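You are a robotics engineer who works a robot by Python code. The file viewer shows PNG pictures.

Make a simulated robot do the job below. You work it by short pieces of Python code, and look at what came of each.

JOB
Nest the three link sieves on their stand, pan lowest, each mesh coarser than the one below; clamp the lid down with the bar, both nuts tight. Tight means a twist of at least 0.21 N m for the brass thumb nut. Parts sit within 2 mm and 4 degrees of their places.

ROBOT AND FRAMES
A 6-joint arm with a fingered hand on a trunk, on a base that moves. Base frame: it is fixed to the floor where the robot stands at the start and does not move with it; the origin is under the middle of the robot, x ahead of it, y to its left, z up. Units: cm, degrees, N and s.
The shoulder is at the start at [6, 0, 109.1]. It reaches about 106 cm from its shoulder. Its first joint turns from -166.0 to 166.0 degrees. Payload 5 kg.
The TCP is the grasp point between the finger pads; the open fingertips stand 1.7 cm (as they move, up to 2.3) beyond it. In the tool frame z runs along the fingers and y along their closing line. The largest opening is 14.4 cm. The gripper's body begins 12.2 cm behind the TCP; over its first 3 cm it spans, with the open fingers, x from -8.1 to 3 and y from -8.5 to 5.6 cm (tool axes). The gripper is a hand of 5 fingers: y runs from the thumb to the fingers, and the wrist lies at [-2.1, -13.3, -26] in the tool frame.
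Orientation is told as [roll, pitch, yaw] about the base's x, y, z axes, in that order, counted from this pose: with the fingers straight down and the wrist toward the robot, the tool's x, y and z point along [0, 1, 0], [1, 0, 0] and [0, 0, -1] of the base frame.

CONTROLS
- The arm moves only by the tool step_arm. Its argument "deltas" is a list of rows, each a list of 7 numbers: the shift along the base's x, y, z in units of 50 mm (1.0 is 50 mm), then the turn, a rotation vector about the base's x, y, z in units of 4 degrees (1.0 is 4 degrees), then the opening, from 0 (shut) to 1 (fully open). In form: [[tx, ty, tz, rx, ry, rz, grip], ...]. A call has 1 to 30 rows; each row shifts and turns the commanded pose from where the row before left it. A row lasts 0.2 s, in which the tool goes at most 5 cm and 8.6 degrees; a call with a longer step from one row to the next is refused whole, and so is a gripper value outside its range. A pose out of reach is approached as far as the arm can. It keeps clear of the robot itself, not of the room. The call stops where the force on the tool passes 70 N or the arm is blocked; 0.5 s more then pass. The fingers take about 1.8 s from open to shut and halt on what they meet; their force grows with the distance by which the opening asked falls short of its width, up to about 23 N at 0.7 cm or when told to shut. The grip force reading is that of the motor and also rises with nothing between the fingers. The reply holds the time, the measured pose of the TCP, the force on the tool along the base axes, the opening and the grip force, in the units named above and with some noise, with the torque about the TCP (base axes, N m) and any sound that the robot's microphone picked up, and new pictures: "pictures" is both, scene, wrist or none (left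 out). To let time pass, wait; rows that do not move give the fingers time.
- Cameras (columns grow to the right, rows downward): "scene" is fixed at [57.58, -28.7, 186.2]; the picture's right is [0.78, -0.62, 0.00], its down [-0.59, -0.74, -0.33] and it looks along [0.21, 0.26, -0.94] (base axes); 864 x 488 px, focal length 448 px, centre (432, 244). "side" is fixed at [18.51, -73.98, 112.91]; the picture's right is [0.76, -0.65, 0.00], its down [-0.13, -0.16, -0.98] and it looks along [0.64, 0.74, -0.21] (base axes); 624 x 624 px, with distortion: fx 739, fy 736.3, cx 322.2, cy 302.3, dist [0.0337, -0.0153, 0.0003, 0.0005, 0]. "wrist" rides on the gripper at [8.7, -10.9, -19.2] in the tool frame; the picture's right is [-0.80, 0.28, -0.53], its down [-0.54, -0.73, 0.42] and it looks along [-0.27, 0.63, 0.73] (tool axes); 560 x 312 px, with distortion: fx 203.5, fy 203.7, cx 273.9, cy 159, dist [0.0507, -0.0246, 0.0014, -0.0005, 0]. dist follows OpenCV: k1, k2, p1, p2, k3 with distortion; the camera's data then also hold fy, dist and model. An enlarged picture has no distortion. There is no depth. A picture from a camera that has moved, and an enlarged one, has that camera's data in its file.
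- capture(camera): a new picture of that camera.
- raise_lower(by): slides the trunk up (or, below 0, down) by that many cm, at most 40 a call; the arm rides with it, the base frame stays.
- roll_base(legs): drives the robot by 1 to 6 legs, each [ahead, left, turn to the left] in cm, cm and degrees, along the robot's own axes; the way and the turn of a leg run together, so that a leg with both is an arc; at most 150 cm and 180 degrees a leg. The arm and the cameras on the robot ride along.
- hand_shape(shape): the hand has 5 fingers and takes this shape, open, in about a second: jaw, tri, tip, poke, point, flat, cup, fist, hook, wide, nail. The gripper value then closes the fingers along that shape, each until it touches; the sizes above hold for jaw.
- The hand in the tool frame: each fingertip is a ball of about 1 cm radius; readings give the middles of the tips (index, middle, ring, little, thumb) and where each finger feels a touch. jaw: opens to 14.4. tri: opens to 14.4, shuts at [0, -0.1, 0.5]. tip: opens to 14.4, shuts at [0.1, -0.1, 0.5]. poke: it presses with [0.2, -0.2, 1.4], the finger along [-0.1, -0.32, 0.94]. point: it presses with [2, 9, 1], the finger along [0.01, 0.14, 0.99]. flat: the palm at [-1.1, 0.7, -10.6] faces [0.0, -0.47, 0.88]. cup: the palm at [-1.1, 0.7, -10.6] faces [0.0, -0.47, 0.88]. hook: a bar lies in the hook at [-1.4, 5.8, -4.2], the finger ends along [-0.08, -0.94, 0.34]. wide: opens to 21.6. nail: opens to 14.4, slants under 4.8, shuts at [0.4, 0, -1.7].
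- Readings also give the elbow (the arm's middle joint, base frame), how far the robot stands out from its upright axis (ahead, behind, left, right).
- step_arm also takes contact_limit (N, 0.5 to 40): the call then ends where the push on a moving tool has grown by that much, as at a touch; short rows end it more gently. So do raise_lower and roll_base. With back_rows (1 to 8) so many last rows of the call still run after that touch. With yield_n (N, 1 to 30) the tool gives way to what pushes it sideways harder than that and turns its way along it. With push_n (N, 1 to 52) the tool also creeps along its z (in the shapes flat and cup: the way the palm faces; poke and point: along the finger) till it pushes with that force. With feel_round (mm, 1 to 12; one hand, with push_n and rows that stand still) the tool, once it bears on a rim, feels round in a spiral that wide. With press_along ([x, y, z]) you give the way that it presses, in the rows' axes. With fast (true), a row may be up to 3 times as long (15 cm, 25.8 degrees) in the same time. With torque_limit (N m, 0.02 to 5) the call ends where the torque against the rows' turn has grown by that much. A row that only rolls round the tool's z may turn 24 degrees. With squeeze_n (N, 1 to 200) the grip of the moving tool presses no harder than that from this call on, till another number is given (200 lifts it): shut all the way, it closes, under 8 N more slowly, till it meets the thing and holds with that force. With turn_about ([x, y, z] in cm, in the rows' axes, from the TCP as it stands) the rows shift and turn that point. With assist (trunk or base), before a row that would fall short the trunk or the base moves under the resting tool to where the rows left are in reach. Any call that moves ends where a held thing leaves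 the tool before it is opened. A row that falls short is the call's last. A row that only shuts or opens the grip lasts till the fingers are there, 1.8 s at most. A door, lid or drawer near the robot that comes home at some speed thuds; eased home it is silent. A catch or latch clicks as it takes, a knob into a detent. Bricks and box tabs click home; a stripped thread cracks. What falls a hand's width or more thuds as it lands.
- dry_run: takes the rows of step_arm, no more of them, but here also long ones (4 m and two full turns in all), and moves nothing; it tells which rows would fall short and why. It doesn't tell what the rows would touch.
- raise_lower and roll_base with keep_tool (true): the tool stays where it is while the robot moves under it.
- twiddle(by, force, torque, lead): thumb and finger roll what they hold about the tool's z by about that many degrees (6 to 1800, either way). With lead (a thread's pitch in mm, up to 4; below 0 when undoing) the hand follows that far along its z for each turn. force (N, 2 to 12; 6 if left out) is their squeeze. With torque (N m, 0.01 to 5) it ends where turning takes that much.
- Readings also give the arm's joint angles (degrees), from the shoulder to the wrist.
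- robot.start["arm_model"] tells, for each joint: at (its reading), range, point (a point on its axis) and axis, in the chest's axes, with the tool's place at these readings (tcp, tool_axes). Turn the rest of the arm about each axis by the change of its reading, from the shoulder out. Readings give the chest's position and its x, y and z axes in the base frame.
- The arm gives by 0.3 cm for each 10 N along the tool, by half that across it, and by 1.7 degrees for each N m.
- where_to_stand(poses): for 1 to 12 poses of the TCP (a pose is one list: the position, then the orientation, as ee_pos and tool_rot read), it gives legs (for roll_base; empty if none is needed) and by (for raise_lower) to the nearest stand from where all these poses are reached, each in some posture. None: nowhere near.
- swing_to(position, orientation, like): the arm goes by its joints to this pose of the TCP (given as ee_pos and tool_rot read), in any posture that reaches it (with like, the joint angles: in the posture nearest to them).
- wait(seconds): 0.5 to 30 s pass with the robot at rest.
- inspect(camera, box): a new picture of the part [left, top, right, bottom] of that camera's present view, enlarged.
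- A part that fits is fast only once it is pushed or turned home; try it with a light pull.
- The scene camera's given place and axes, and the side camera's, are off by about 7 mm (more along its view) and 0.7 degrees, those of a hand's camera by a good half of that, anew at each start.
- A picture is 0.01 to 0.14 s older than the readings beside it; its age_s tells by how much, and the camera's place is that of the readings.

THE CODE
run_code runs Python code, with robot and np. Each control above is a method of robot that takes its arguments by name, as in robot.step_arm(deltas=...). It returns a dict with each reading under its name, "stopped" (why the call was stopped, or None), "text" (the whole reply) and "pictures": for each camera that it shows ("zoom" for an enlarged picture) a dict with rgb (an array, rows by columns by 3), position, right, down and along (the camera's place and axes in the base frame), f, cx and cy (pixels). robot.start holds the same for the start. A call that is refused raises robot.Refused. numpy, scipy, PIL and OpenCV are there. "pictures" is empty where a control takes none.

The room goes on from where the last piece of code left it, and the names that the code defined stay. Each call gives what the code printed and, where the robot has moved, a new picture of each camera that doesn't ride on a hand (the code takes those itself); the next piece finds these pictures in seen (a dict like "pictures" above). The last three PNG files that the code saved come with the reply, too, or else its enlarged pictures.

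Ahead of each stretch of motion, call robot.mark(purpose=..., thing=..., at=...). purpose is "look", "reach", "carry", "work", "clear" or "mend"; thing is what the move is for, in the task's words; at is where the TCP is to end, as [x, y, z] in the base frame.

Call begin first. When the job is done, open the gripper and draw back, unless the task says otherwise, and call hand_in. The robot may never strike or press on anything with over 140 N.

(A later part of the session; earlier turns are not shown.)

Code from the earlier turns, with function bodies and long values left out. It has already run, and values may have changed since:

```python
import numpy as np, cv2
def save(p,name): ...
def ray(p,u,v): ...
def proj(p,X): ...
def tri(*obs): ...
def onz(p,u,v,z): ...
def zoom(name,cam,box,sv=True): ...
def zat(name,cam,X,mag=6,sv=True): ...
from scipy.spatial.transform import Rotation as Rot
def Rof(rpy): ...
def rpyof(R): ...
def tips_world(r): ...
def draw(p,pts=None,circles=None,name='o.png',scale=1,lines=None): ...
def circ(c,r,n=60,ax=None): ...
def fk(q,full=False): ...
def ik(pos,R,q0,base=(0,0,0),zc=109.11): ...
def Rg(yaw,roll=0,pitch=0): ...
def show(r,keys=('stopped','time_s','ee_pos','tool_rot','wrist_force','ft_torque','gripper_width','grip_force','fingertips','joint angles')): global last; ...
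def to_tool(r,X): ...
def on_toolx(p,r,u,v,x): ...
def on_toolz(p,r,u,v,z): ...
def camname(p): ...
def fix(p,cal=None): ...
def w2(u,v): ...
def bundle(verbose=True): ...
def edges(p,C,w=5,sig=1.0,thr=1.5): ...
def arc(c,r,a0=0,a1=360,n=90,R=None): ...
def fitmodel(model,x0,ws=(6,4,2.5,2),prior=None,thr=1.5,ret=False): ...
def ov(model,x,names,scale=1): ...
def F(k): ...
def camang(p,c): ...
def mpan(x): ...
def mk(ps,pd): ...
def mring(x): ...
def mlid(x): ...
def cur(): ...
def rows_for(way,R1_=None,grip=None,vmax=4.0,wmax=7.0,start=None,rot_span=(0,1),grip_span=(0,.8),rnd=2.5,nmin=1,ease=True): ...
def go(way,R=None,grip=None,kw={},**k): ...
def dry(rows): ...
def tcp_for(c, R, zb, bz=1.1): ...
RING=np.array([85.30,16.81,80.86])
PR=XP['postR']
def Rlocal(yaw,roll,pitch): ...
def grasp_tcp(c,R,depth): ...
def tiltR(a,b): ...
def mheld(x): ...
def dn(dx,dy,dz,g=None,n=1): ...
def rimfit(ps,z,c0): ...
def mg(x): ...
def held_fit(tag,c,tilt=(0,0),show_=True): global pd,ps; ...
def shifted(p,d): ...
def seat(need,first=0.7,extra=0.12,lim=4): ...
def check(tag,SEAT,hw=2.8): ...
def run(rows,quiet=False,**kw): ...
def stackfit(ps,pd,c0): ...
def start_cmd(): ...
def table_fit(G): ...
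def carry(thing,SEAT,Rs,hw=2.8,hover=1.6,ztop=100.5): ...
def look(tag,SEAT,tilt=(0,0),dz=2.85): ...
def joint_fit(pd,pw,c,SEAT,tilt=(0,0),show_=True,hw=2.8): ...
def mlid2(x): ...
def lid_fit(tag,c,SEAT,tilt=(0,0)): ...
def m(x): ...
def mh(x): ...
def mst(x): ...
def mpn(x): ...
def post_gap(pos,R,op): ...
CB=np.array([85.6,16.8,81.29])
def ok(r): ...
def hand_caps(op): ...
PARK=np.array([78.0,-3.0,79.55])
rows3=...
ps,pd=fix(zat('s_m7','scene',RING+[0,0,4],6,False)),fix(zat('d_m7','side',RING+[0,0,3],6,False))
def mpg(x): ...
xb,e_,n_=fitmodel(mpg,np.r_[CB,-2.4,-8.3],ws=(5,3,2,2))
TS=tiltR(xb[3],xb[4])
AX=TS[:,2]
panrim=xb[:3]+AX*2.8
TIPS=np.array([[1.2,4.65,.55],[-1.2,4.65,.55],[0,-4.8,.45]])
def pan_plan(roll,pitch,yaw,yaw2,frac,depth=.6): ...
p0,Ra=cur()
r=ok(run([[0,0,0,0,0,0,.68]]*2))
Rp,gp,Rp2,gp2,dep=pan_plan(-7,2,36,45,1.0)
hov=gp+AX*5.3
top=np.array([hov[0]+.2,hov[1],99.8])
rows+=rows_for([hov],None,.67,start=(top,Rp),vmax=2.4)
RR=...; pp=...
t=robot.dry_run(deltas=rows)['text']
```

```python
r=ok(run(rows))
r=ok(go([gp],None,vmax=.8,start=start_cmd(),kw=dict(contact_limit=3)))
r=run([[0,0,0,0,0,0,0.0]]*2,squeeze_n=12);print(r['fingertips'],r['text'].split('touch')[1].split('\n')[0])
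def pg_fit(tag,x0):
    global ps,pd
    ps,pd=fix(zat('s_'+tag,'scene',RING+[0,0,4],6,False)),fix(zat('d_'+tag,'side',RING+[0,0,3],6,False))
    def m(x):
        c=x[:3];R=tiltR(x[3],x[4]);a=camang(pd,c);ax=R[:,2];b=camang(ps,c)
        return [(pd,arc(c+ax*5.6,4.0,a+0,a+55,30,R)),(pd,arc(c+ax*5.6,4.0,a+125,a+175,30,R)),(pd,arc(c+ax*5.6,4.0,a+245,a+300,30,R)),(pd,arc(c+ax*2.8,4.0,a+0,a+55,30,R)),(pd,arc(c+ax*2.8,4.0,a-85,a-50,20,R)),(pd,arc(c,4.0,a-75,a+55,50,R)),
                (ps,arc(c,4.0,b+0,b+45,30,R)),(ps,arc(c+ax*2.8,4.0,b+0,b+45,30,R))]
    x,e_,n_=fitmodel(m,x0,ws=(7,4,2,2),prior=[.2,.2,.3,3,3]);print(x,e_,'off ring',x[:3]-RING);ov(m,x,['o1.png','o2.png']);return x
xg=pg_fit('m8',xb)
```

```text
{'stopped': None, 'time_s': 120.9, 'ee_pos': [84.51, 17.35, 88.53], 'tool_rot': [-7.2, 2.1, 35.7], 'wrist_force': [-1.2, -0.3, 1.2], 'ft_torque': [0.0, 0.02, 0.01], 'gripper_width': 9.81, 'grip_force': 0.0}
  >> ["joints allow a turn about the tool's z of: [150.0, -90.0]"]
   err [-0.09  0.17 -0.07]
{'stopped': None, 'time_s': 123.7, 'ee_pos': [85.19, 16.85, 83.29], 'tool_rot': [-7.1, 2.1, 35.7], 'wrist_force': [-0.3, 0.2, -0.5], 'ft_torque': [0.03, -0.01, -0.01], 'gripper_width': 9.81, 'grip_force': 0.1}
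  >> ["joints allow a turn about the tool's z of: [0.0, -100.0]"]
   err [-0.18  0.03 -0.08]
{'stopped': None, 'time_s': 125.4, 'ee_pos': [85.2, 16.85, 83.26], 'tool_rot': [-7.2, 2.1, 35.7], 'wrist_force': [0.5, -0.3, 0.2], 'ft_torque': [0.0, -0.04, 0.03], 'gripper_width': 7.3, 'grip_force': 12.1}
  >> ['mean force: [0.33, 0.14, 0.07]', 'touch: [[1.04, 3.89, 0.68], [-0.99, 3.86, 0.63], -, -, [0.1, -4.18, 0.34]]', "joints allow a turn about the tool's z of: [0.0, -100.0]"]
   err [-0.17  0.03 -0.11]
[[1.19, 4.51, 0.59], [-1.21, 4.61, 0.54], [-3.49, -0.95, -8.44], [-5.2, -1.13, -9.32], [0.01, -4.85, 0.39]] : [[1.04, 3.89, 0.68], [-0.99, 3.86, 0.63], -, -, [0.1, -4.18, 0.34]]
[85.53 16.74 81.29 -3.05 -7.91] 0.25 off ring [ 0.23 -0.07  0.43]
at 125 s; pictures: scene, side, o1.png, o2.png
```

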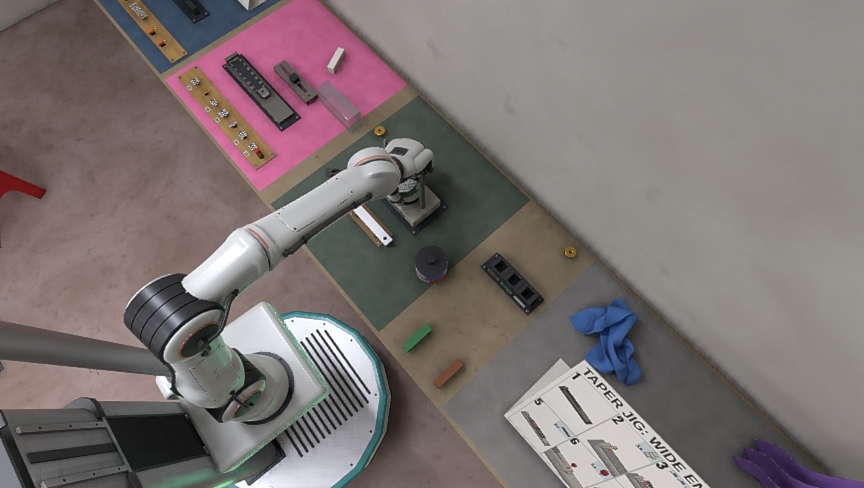

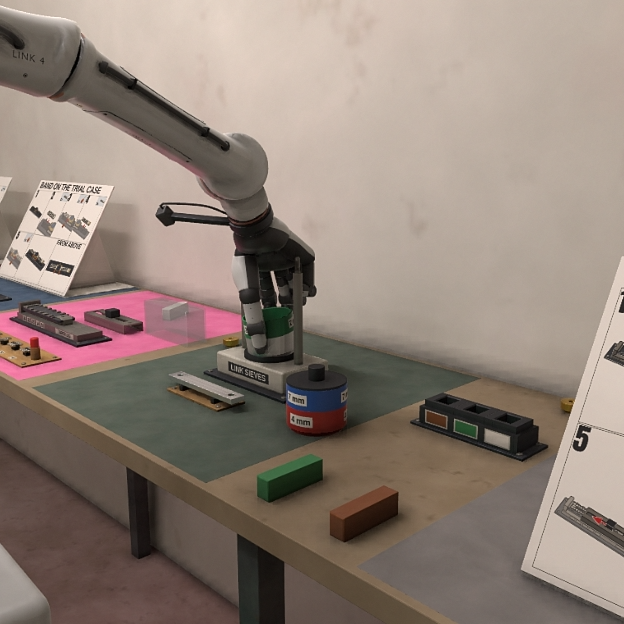

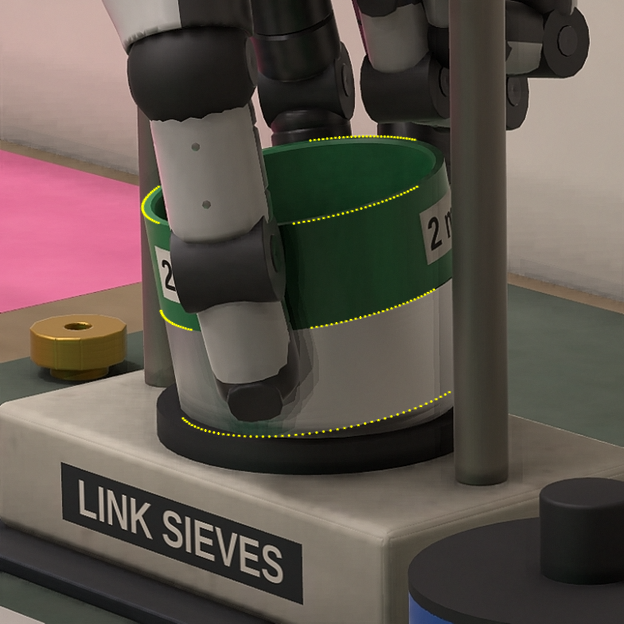

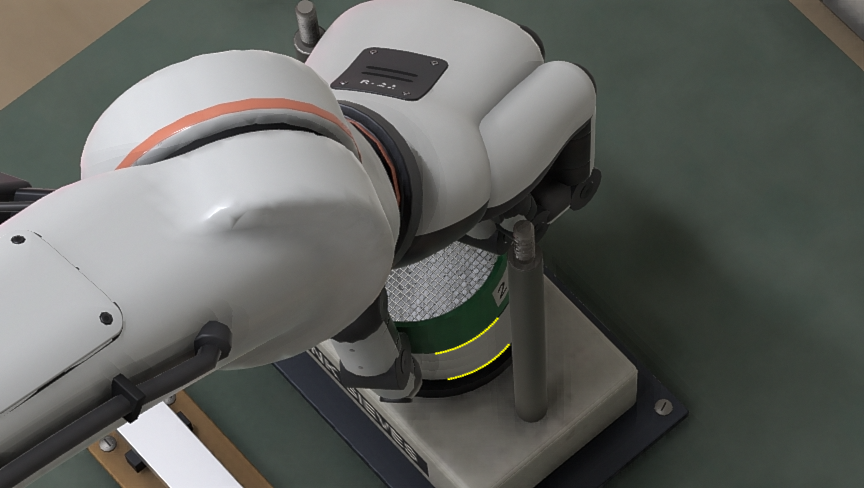

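```python
p0,Ra=cur();Hs=(xg[:3]-p0)@Ra
R2_=Rot.from_euler('z',9,degrees=True).as_matrix()@tiltR(-xg[3],-xg[4])@Ra
t2=RING+[0.0,0.03,1.2]-R2_@Hs;print(t2,rpyof(R2_),post_gap(t2,R2_,7.3))
a1=p0+AX*.8
rows=rows_for([a1],None,0.0,start=(p0,Ra),vmax=.4)+rows_for([t2],R2_,0.0,start=(a1,Ra),wmax=3.0)
r=ok(run(rows))
c=np.array(r['ee_pos'])+Rof(r['tool_rot'])@Hs;print('pred',c-RING)
xg=pg_fit('m9',np.r_[c,0,0])
```

```text
[85.24 16.83 84.06] [-0.06  6.71 45.25] [('index', 1.29), ('palm', 1.51)]
{'stopped': None, 'time_s': 127.7, 'ee_pos': [85.35, 16.83, 84.12], 'tool_rot': [0.2, 6.7, 45.1], 'wrist_force': [0.2, -0.1, -0.7], 'ft_torque': [-0.02, 0.02, 0.02], 'gripper_width': 7.15, 'grip_force': 12.5}
  >> ['touch: [[1.16, 3.73, 0.74], [-0.98, 3.8, 0.67], -, -, [0.14, -4.1, 0.28]]', "joints allow a turn about the tool's z of: [150.0, -80.0]"]
   err [-0.07  0.02 -0.05]
pred [0.1  0.03 1.26]
[85.17 16.76 82.15 -0.5   0.14] 0.26 off ring [-0.13 -0.05  1.29]
at 128 s; pictures: scene, side, o1.png, o2.png
```

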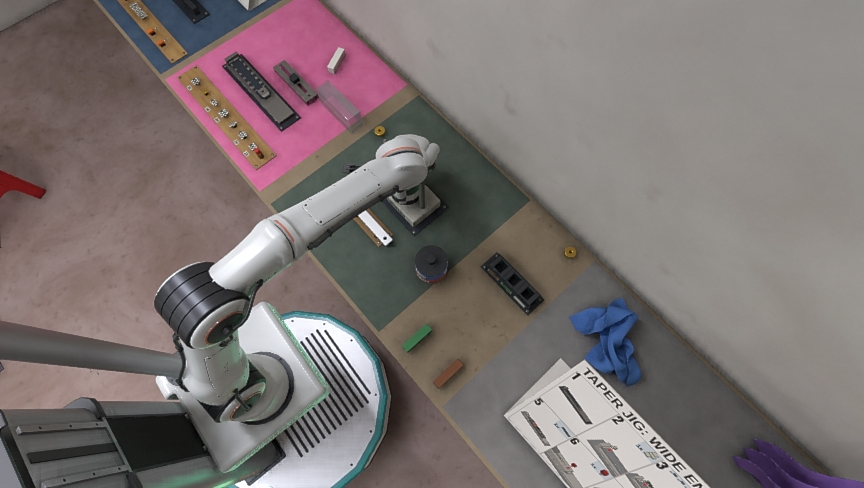

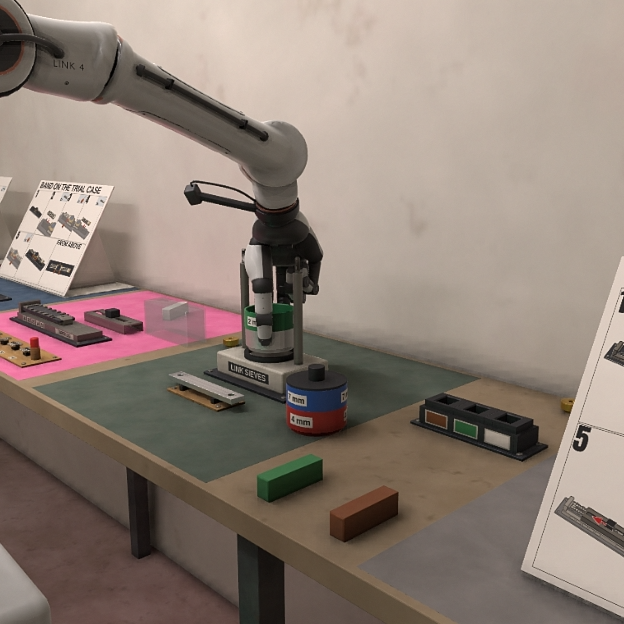

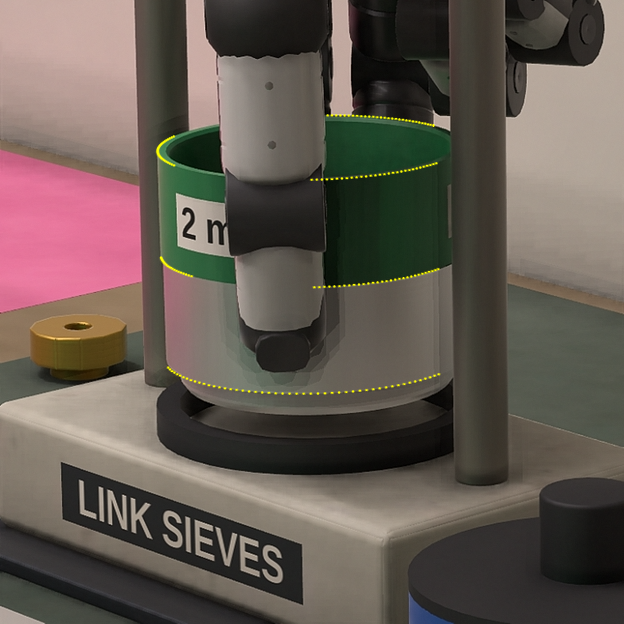

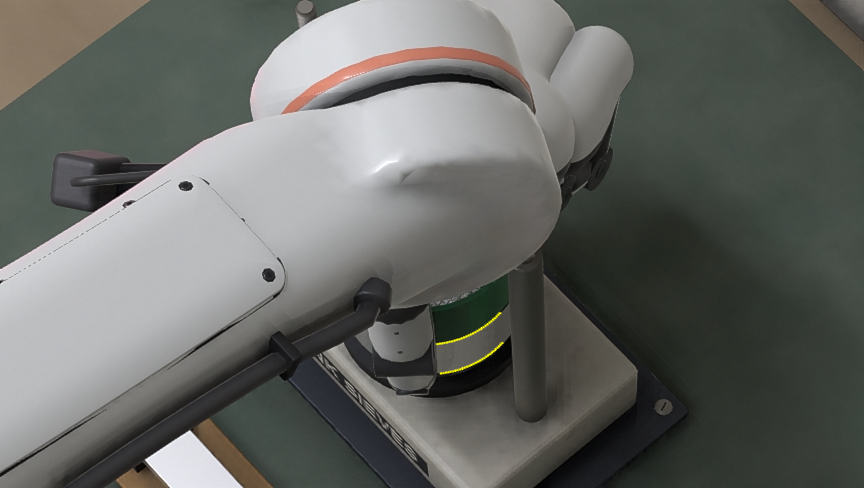

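```python
rows=dn(.12,.06,-.35,n=1)+dn(0,0,-1.1,n=5)
r=run(rows,contact_limit=5)
xg=pg_fit('m10',np.r_[RING+[0,0,.05],0,0])
```

```text
{'stopped': "stopped in row 6: the force on the tool changed by as much as was asked; the commanded pose now lies on the row's line, as far along as the tool got", 'time_s': 129.5, 'ee_pos': [85.46, 17.01, 83.13], 'tool_rot': [0.1, 6.7, 45.1], 'wrist_force': [-2.2, 1.4, -0.1], 'ft_torque': [0.03, -0.06, -0.01], 'gripper_width': 7.07, 'grip_force': 11.6}
  >> ['touch: [[1.14, 3.72, 0.74], [-1.01, 3.7, 0.55], -, -, [0.18, -4.23, 0.26]]', "joints allow a turn about the tool's z of: [160.0, -80.0]", "stopped in row 6: the force on the tool changed by as much as was asked; the commanded pose now lies on the row's line, as far along as the tool got"]
[85.53 16.93 80.97  0.54 -0.82] 0.32 off ring [0.23 0.12 0.11]
at 129 s; pictures: scene, side, o1.png, o2.png
```

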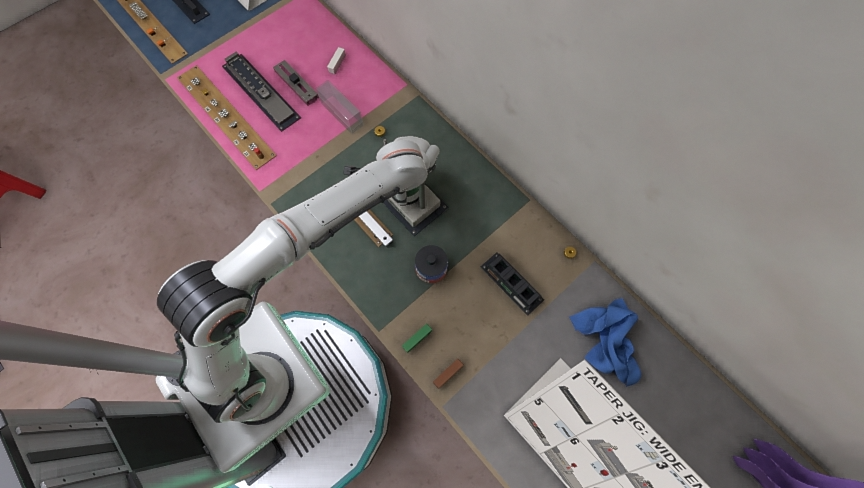

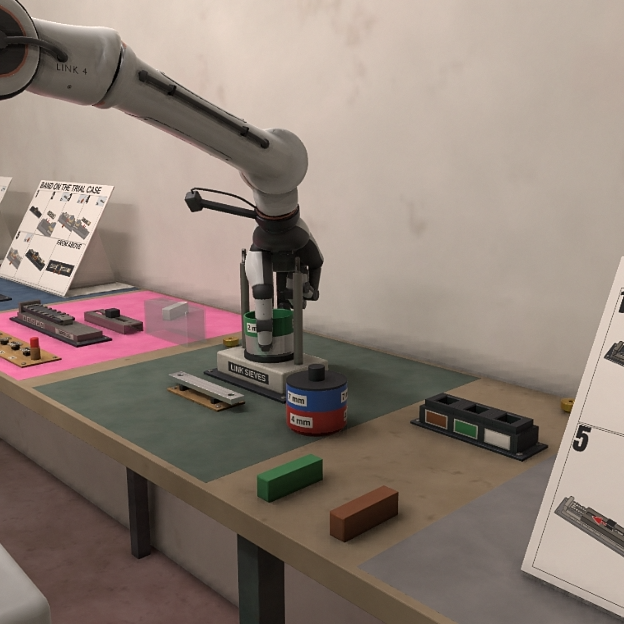

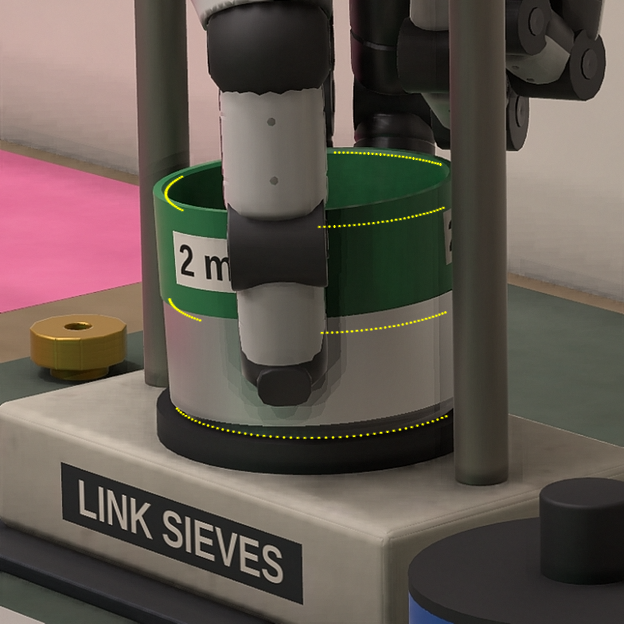

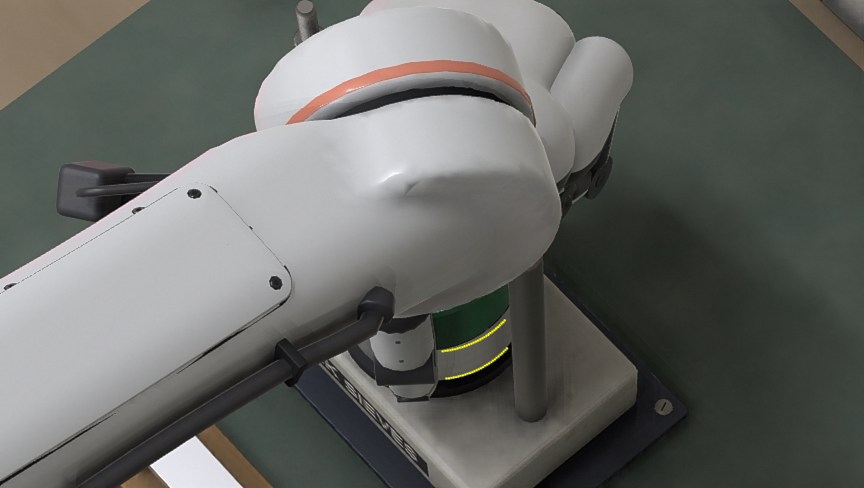

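```python
xg=pg_fit('m11',np.r_[RING+[0.05,0,.33],-2.0,-2.0])
print('skirt foot',xg[:3]-tiltR(xg[3],xg[4])[:,2]*.5-RING)
```

```text
[85.27 16.77 81.25 -2.37 -1.32] 0.25 off ring [-0.03 -0.04  0.39]
skirt foot [-0.02 -0.06 -0.11]
at 129 s; pictures: o1.png, o2.png
```

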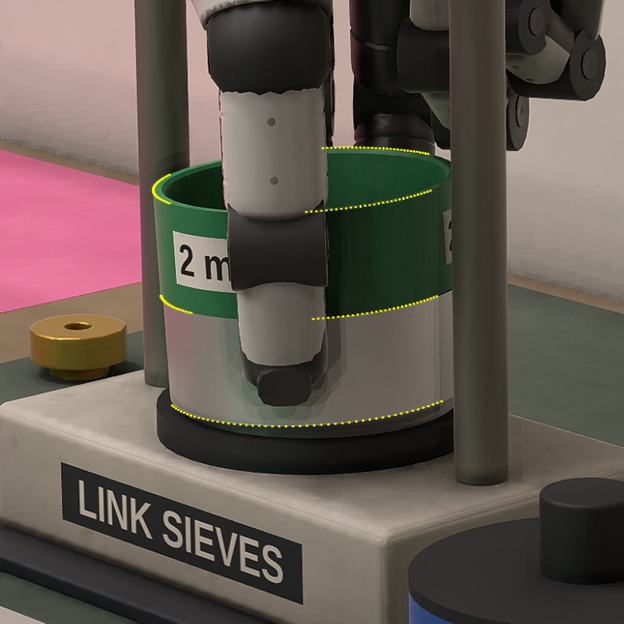

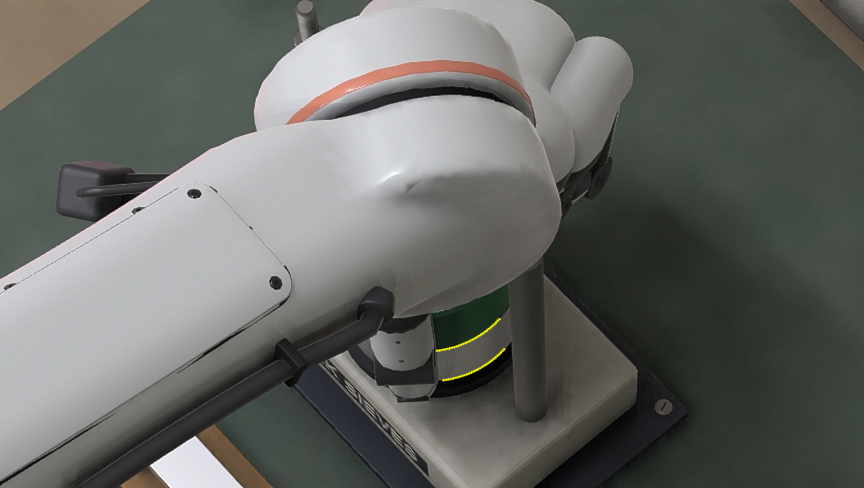

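```python
rows=[[-.09/5,.09/5,0.03/5,1.1/4,.7/4,0,0]]+dn(0,0,0)+dn(0,0,-.55,n=3)
r=run(rows,contact_limit=5)
xg=pg_fit('m12',np.r_[RING+[0,0,.02],0,0])
```

```text
{'stopped': None, 'time_s': 130.8, 'ee_pos': [85.48, 17.18, 82.77], 'tool_rot': [1.0, 6.2, 45.3], 'wrist_force': [-0.6, -0.2, 3.0], 'ft_torque': [-0.01, 0.0, 0.01], 'gripper_width': 7.08, 'grip_force': 11.9}
  >> ['touch: [[1.13, 3.72, 0.68], [-0.99, 3.72, 0.78], -, -, [0.01, -4.22, 0.28]]', "joints allow a turn about the tool's z of: [160.0, -80.0]"]
   err [0.11 0.08 0.16]
[85.29 16.89 80.89  0.17  0.15] 0.26 off ring [-0.01  0.08  0.03]
at 131 s; pictures: scene, side, o1.png, o2.png
```

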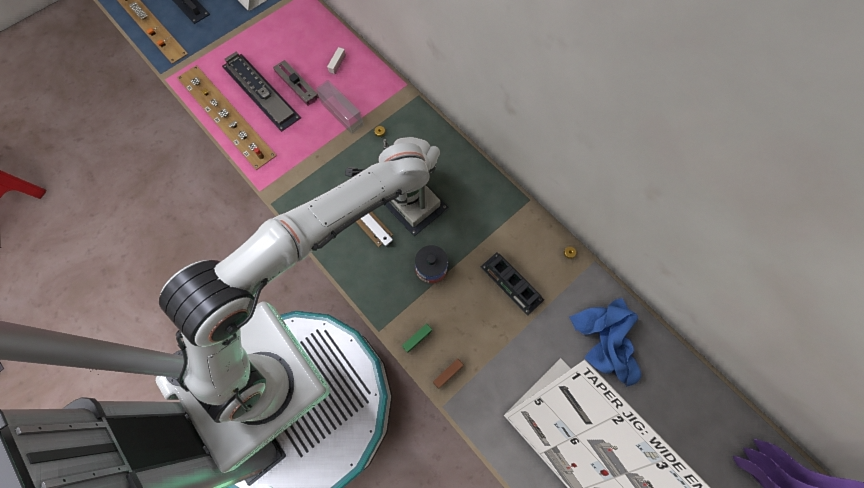

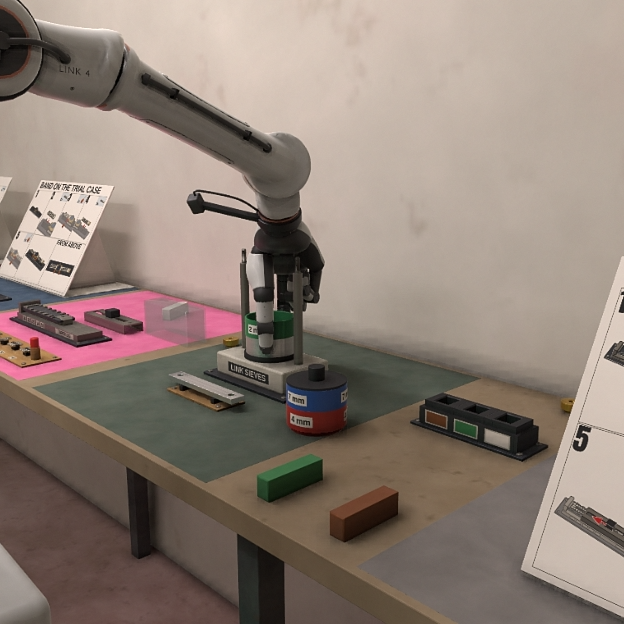

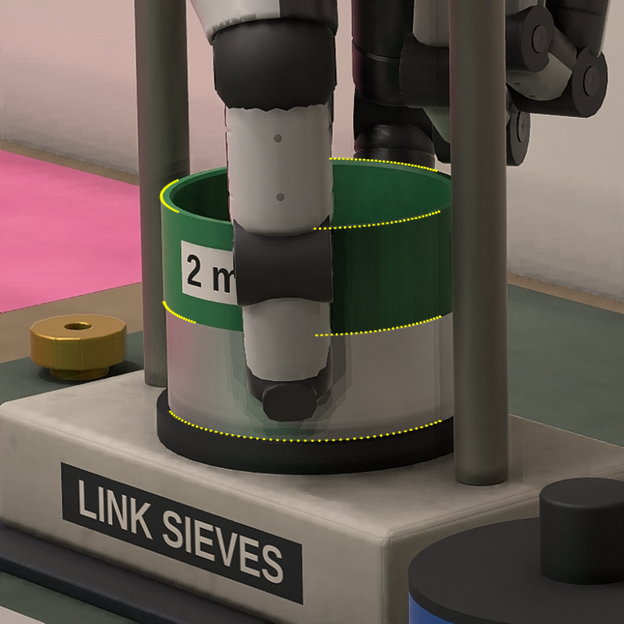

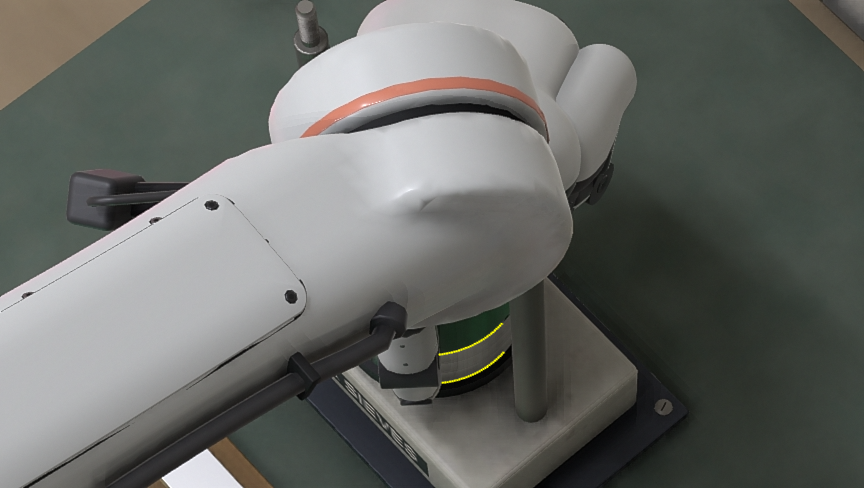

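```python
ps,pd=fix(zat('s_k','scene',PARK+[0,0,2],6,False)),fix(zat('d_k','side',PARK+[0,0,1],6,False))
def mk3(x):
    c=np.r_[x[:2],x[2]];a=camang(pd,c);b=camang(ps,c);l=np.r_[x[3:5],x[2]+3.1]
    return [(ps,arc(l,4.0)),(pd,arc(l,4.0,a-150,a+150,80)),(pd,arc(c,4.0,a-80,a+80,50)),(pd,arc(c-[0,0,2.8],4.0,a-80,a+80,50)),(ps,arc(c-[0,0,2.8],4.0,b-50,b+50,40))]
c0=tri((ps,*proj(ps,PARK+[0,0,3.1])[0]),(pd,*proj(pd,PARK+[0,0,3.1])[0]))[0]
xk,e_,n_=fitmodel(mk3,[78.0,-3.15,79.56,78.0,-3.15],ws=(8,5,3,2));print(xk,e_);ov(mk3,xk,['o1.png','o2.png'])
p0,Ra=cur()
r=ok(run([[0,0,0,0,0,0,.68]]*2));assert r['grip_force']<1 and r['gripper_width']>9
G=np.array([xk[0],xk[1],xk[2]]);Rk=Rof([-1,-2.5,44]);tp=G-[0,0,1.3]-Rk@[0,-.05,.52];print(tp)
robot.mark(purpose='mend',thing='red and blue sieves with the lid',at=tp.round(2).tolist())
Rmid=Rof([0,3,41])
rows=rows_for([p0+[-.12,-.25,1.0],[85.35,16.9,100]],Rmid,.68,start=(p0,Ra),vmax=3.0,rnd=.5,rot_span=(.3,.8))
pp,RR=p0.copy(),Ra.copy()
for w in rows:
    pp=pp+np.array(w[:3])*5;RR=Rot.from_rotvec(np.radians(np.array(w[3:6])*4)).as_matrix()@RR;print(pp,post_gap(pp,RR,9.8))
rows2=rows_for([[tp[0]+1,tp[1]+2,100.6],tp+[0,0,14],tp+[0,0,7.5]],Rk,.69,start=(pp,RR),rnd=3.5,vmax=3.8)
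for w in rows2:
    pp=pp+np.array(w[:3])*5;RR=Rot.from_rotvec(np.radians(np.array(w[3:6])*4)).as_matrix()@RR;print(pp,post_gap(pp,RR,9.8))
```

```text
[77.88 -3.23 79.55 77.9  -3.16] 0.45
{'stopped': None, 'time_s': 133.3, 'ee_pos': [85.5, 17.17, 82.76], 'tool_rot': [1.1, 6.3, 45.3], 'wrist_force': [0.4, 1.0, -0.4], 'ft_torque': [-0.01, 0.0, 0.01], 'gripper_width': 9.86, 'grip_force': 0.0}
  >> ['mean force: [-0.06, 0.01, 0.13]', "joints allow a turn about the tool's z of: [160.0, -80.0]"]
   err [0.13 0.07 0.15]
[77.9  -3.21 78.77]
[85.37 16.95 83.85] [('index', 1.53), ('palm', 1.27)]
[85.36 16.93 86.08] [('index', 1.82), ('little', 2.34)]
[85.36 16.92 88.86] [('index', 2.2), ('little', 2.54)]
[85.36 16.92 91.65] [('index', 2.42), ('little', 2.79)]
[85.35 16.91 94.43] [('index', 2.57), ('thumb', 3.66)]
[85.35 16.91 97.22] [('index', 2.99), ('thumb', 4.09)]
[85.35 16.9  99.07] [('index', 3.31), ('thumb', 4.6)]
[ 85.35  16.9  100.  ] [('index', 3.74), ('thumb', 5.05)]
[ 84.87  15.55 100.04] [('index', 3.95), ('thumb', 5.05)]
[ 83.91  12.86 100.13] [('index', 5.3), ('middle', 5.79)]
[ 82.71   9.5  100.25] [('index', 7.99), ('middle', 3.12)]
[ 81.51   6.14 100.36] [('index', 11.08), ('index', 2.16)]
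[ 80.32   2.77 100.47] [('index', 14.28), ('index', 3.31)]
[79.13 -0.46 99.82] [('index', 17.23), ('index', 5.74)]
[78.42 -2.16 96.86] [('index', 18.43), ('index', 6.36)]
[78.05 -2.91 93.39] [('index', 18.83), ('index', 6.68)]
[77.9  -3.2  89.84] [('index', 19.12), ('index', 6.97)]
[77.9  -3.21 87.46] [('index', 19.12), ('middle', 6.97)]
[77.9  -3.21 86.27] [('index', 19.12), ('middle', 6.97)]
at 133 s; pictures: scene, side, o1.png, o2.png
```

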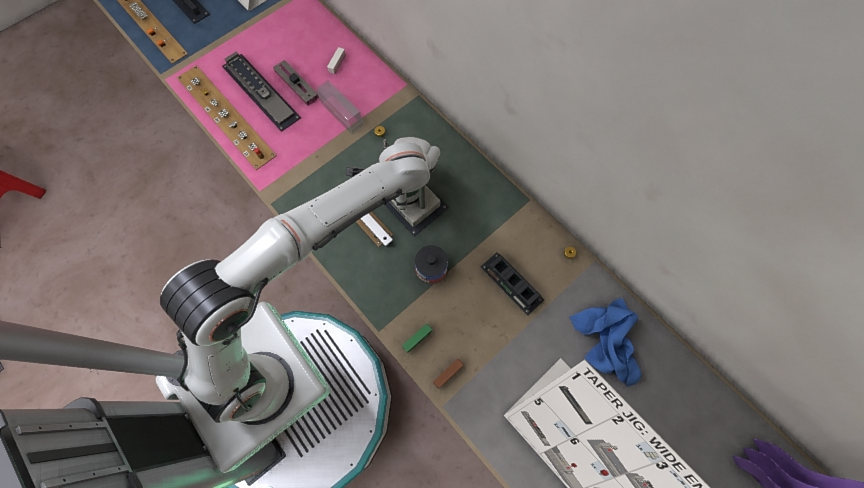

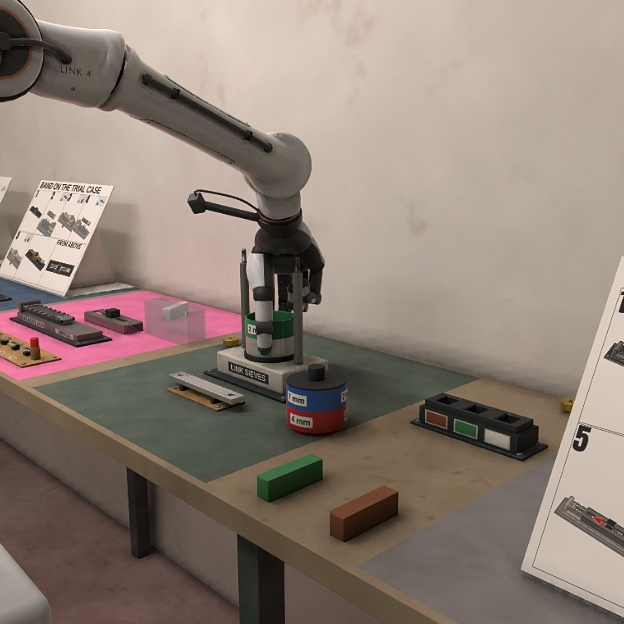

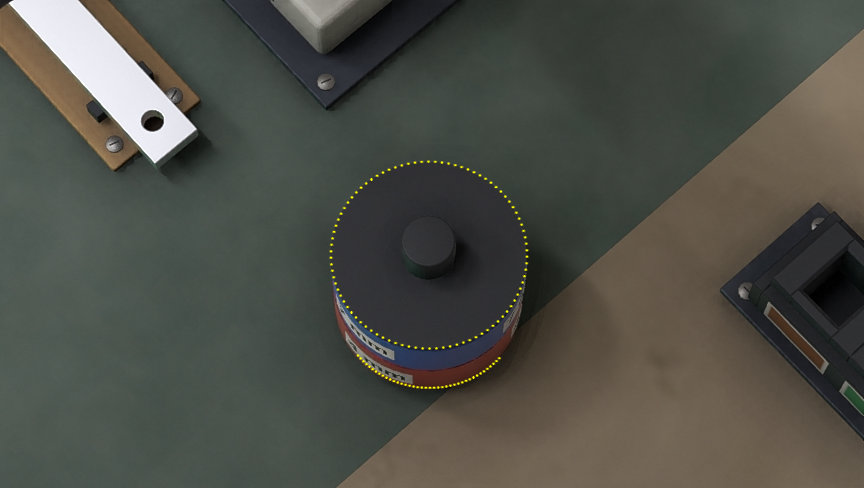

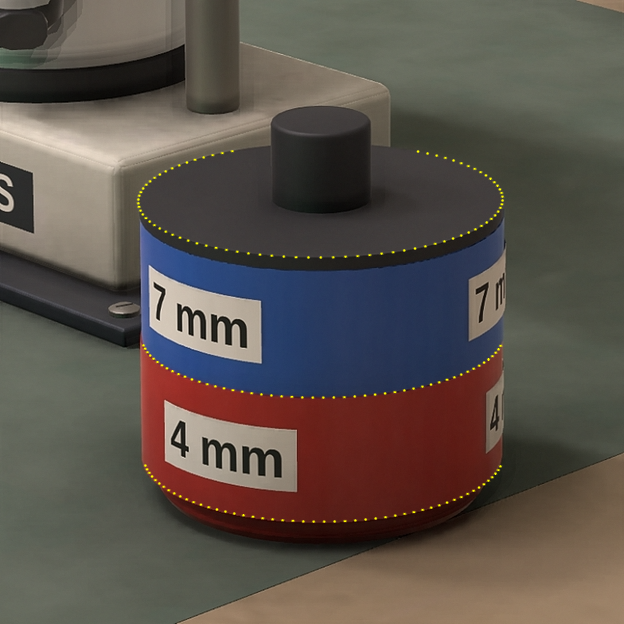

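```python
r=ok(run(rows+rows2))
tp=G-[0,0,1.2]-Rk@[0,-.05,.52]
print(post_gap(RING+[0,0,8.4-1.2+.52],Rk,9.7))
r=ok(go([tp],None,vmax=1.2,start=start_cmd(),kw=dict(contact_limit=4)))
r=run([[0,0,0,0,0,0,0.0]]*2,squeeze_n=16);print(r['fingertips'])
zat('s_p9','scene',RING+[0,0,5],6,False);zat('d_p9','side',RING+[0,0,3],6,False)
x=stackfit(F('s_p9'),F('d_p9'),[85.27,16.92,86.47]);SEAT=x[:3].copy()
p0,Ra=cur();print((table_fit(G)-p0)@Ra)
```

```text
{'stopped': None, 'time_s': 137.6, 'ee_pos': [77.79, -3.21, 86.05], 'tool_rot': [-0.6, -2.2, 44.0], 'wrist_force': [0.2, 0.6, 0.3], 'ft_torque': [0.02, 0.0, 0.0], 'gripper_width': 9.94, 'grip_force': 0.0}
  >> ["joints allow a turn about the tool's z of: [40.0, -70.0]"]
   err [ 0.    0.08 -0.06]
[('index', 1.73), ('little', 1.15)]
{'stopped': None, 'time_s': 141.5, 'ee_pos': [77.69, -3.33, 78.65], 'tool_rot': [-0.6, -2.1, 44.0], 'wrist_force': [0.3, -0.5, -0.1], 'ft_torque': [-0.04, 0.0, -0.02], 'gripper_width': 9.94, 'grip_force': 0.0}
  >> ["joints allow a turn about the tool's z of: [30.0, -70.0]"]
   err [-0.12 -0.05 -0.13]
{'stopped': None, 'time_s': 143.6, 'ee_pos': [77.69, -3.33, 78.64], 'tool_rot': [-0.6, -2.1, 44.0], 'wrist_force': [0.3, -0.1, 1.0], 'ft_torque': [-0.03, 0.03, 0.02], 'gripper_width': 7.0, 'grip_force': 15.7}
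  >> ['mean force: [0.35, 0.18, 0.06]', 'touch: [[1.07, 3.8, 0.56], [-0.9, 3.81, 0.46], -, -, [0.02, -4.05, 0.51]]', "joints allow a turn about the tool's z of: [30.0, -70.0]"]
   err [-0.12 -0.05 -0.14]
[[1.2, 4.57, 0.57], [-1.12, 4.51, 0.51], [-3.46, -0.87, -8.84], [-5.13, -0.86, -9.72], [-0.06, -4.77, 0.45]]
stack top [85.34 16.96 86.47  0.15  0.11] 0.23
[77.78 -3.31] 0.49 [77.88 -3.23 79.55]
[-0.06  0.11 -0.9 ]
at 144 s; pictures: scene, side, o1.png, o2.png
```

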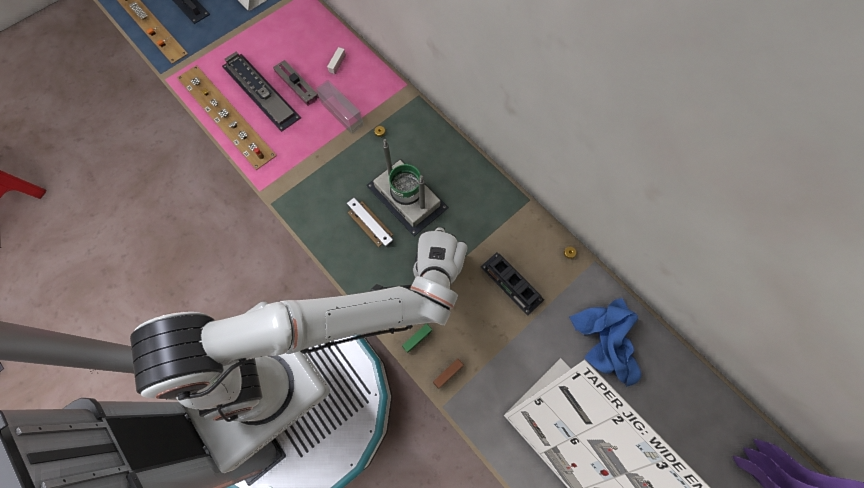

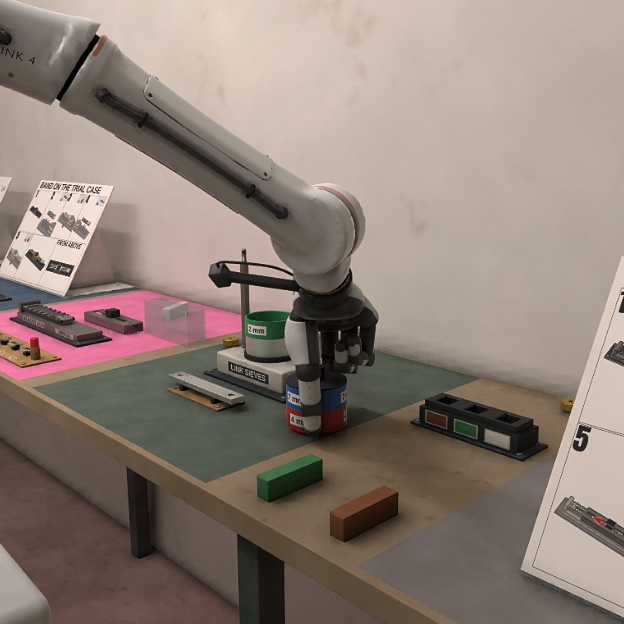

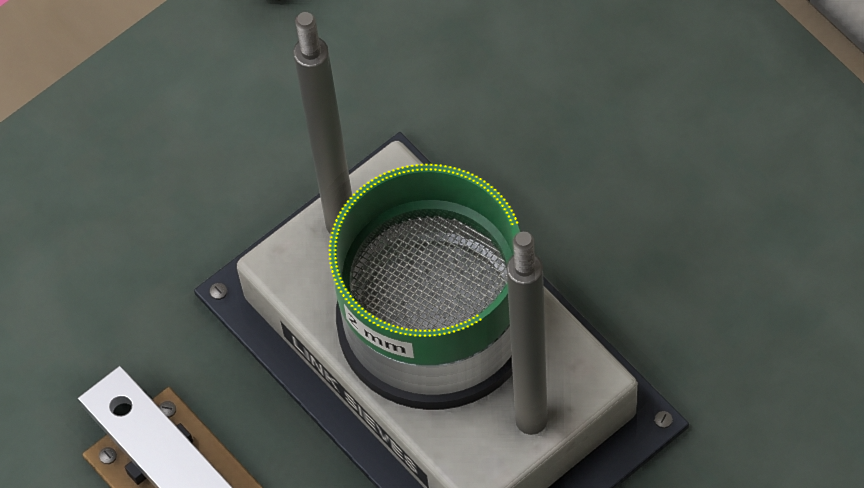

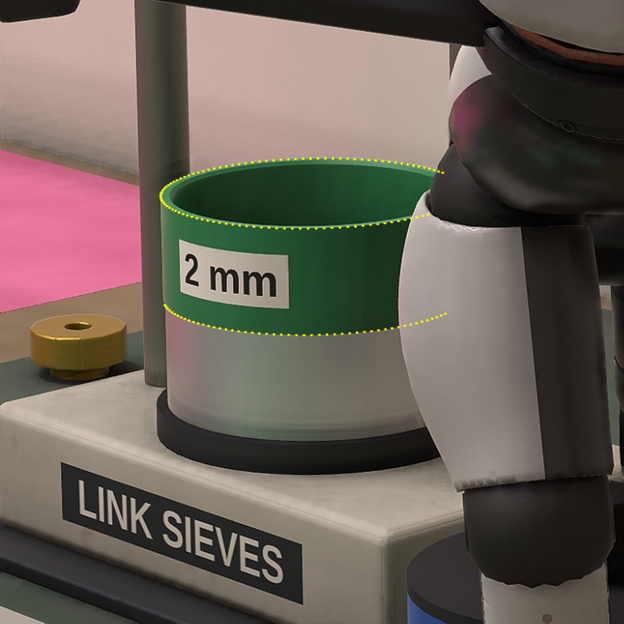

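```python
HELD=np.array([-.03,.03,-.9]);Rs=cur()[1]
p0,Ra=start_cmd();tgt=SEAT+[0,0,2.8]-Rs@HELD
robot.mark(purpose='mend',thing='red and blue sieves with the lid, back on the stack',at=tgt.round(2).tolist())
top=np.array([tgt[0],tgt[1],100.6]);u=(p0-top)[:2];L=np.linalg.norm(u);u=np.r_[u/L,0]
rows=rows_for([p0+[0,0,8],top+u*17+[0,0,1.8],top+u*1+[0,0,1.8],top],None,0.0,rnd=4,vmax=3.6,start=(p0,Ra))
rows+=rows_for([tgt+[0,0,1.5]],None,0.0,start=(top,Rs),vmax=2.4)
pp=p0.copy()
for w in rows:
    pp=pp+np.array(w[:3])*5;print(pp,post_gap(pp,Rs,7.0),round(np.linalg.norm((pp-PR)[:2])-4.4,1))
t=robot.dry_run(deltas=rows[:30])['text'];assert 'every row is in reach' in t,t
r=ok(run(rows))
c=np.array(r['ee_pos'])+Rof(r['tool_rot'])@HELD
def joint3(tag,c,tilt=(0,0)):
    pd=fix(zat('d_'+tag,'side',c+[0,0,-2],6,False));pw=fix(zoom('w_'+tag,'wrist',[200,150,330,270],False))
    def m(x):
        c=x[:3];a=camang(pd,c);R=tiltR(x[3],x[4]);w=shifted(pw,np.r_[x[5:7],0]);ax=R[:,2]
        return [(pd,arc(c,4.0,a+10,a+55,30,R)),(pd,arc(c,4.0,a-85,a-35,30,R)),(pd,arc(c-ax*2.8,4.0,a-85,a+55,50,R)),(pd,arc(c-ax*3.5,3.49,a-55,a+55,40,R)),
                (w,arc(c,4.0,120,205,40,R)),(w,arc(c-ax*2.8,4.0,120,205,40,R)),(w,arc(SEAT-[0,0,2.8],4.0,128,215,40)),(w,arc(RING-[0,0,.8],4.3,125,220,40))]
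    out=[]
    for sx in (-.15,0,.15):
        x,e_,n_=fitmodel(m,np.r_[c,tilt,sx,0],prior=[.3,.3,.3,2,2,.15,.15],ws=(5,3,2,1.5));print('fit',x,e_,n_);out.append((e_/n_,x))
    x=min(out,key=lambda t:t[0])[1];sk=x[:3]-tiltR(x[3],x[4])@[0,0,3.3];need=SEAT+[0,0,-.5]-sk;print('pred',c,'need',need)
    M=m(x);draw(M[4][0],None,[C[:,0] for p,C in M[4:]],'o3.png',2);draw(pd,None,[C[:,0] for p,C in M[:4]],'o1.png')
    return x,need
x,need=joint3('k1',c)
```

```text
[77.79 -3.27 80.08] [('index', 19.89), ('middle', 7.58)] 11.4
[77.79 -3.27 82.77] [('index', 19.88), ('middle', 7.58)] 11.3
[77.86 -3.07 86.12] [('index', 19.68), ('middle', 7.37)] 11.1
[78.07 -2.5  89.41] [('index', 19.08), ('middle', 6.78)] 10.5
[78.39 -1.64 92.64] [('index', 18.18), ('index', 6.19)] 9.6
[78.72 -0.75 95.86] [('index', 17.57), ('index', 5.65)] 8.7
[79.07  0.16 99.07] [('index', 17.12), ('index', 6.05)] 7.8
[ 79.77   2.06 101.66] [('index', 16.08), ('index', 5.98)] 5.8
[ 80.9    5.08 102.4 ] [('index', 13.65), ('index', 4.93)] 2.7
[ 82.07   8.23 102.4 ] [('index', 10.88), ('middle', 4.51)] -0.2
[ 83.24  11.38 102.4 ] [('index', 8.24), ('middle', 5.44)] -1.8
[ 84.42  14.52 102.29] [('index', 6.11), ('thumb', 5.62)] -0.1
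[ 85.14  16.46 101.57] [('index', 4.78), ('thumb', 5.17)] 1.7
[ 85.33  16.98 100.6 ] [('index', 3.9), ('thumb', 4.67)] 2.2
[85.33 16.98 99.77] [('index', 3.32), ('thumb', 4.21)] 2.2
[85.33 16.98 98.12] [('index', 2.45), ('thumb', 3.62)] 2.2
[85.33 16.98 96.06] [('index', 2.22), ('thumb', 3.39)] 2.2
[85.33 16.98 94.  ] [('index', 1.92), ('thumb', 3.21)] 2.2
[85.33 16.98 91.93] [('index', 1.92), ('little', 2.33)] 2.2
[85.33 16.98 90.56] [('index', 1.91), ('little', 1.65)] 2.2
[85.33 16.98 89.87] [('index', 1.84), ('little', 1.52)] 2.2
{'stopped': None, 'time_s': 148.8, 'ee_pos': [85.15, 16.89, 89.85], 'tool_rot': [-0.6, -2.1, 44.0], 'wrist_force': [-0.4, 0.7, -2.6], 'ft_torque': [-0.01, -0.01, 0.0], 'gripper_width': 6.98, 'grip_force': 16.2}
  >> ['touch: [[0.95, 3.82, 0.48], [-1.01, 3.82, 0.48], -, -, [-0.02, -3.99, 0.53]]', "joints allow a turn about the tool's z of: [160.0, -80.0]"]
   err [-0.21 -0.07 -0.07]
fit [85.14 16.9  90.73  0.34  0.77 -0.14 -0.01] 0.3 307
fit [85.14 16.9  90.73  0.33  0.75 -0.14 -0.01] 0.28 306
fit [85.11 16.87 90.76  0.56  0.44  0.05  0.19] 0.32 215
pred [85.16 16.87 90.75] need [ 0.24  0.04 -1.46]
at 149 s; pictures: scene, side, o3.png, o1.png
```

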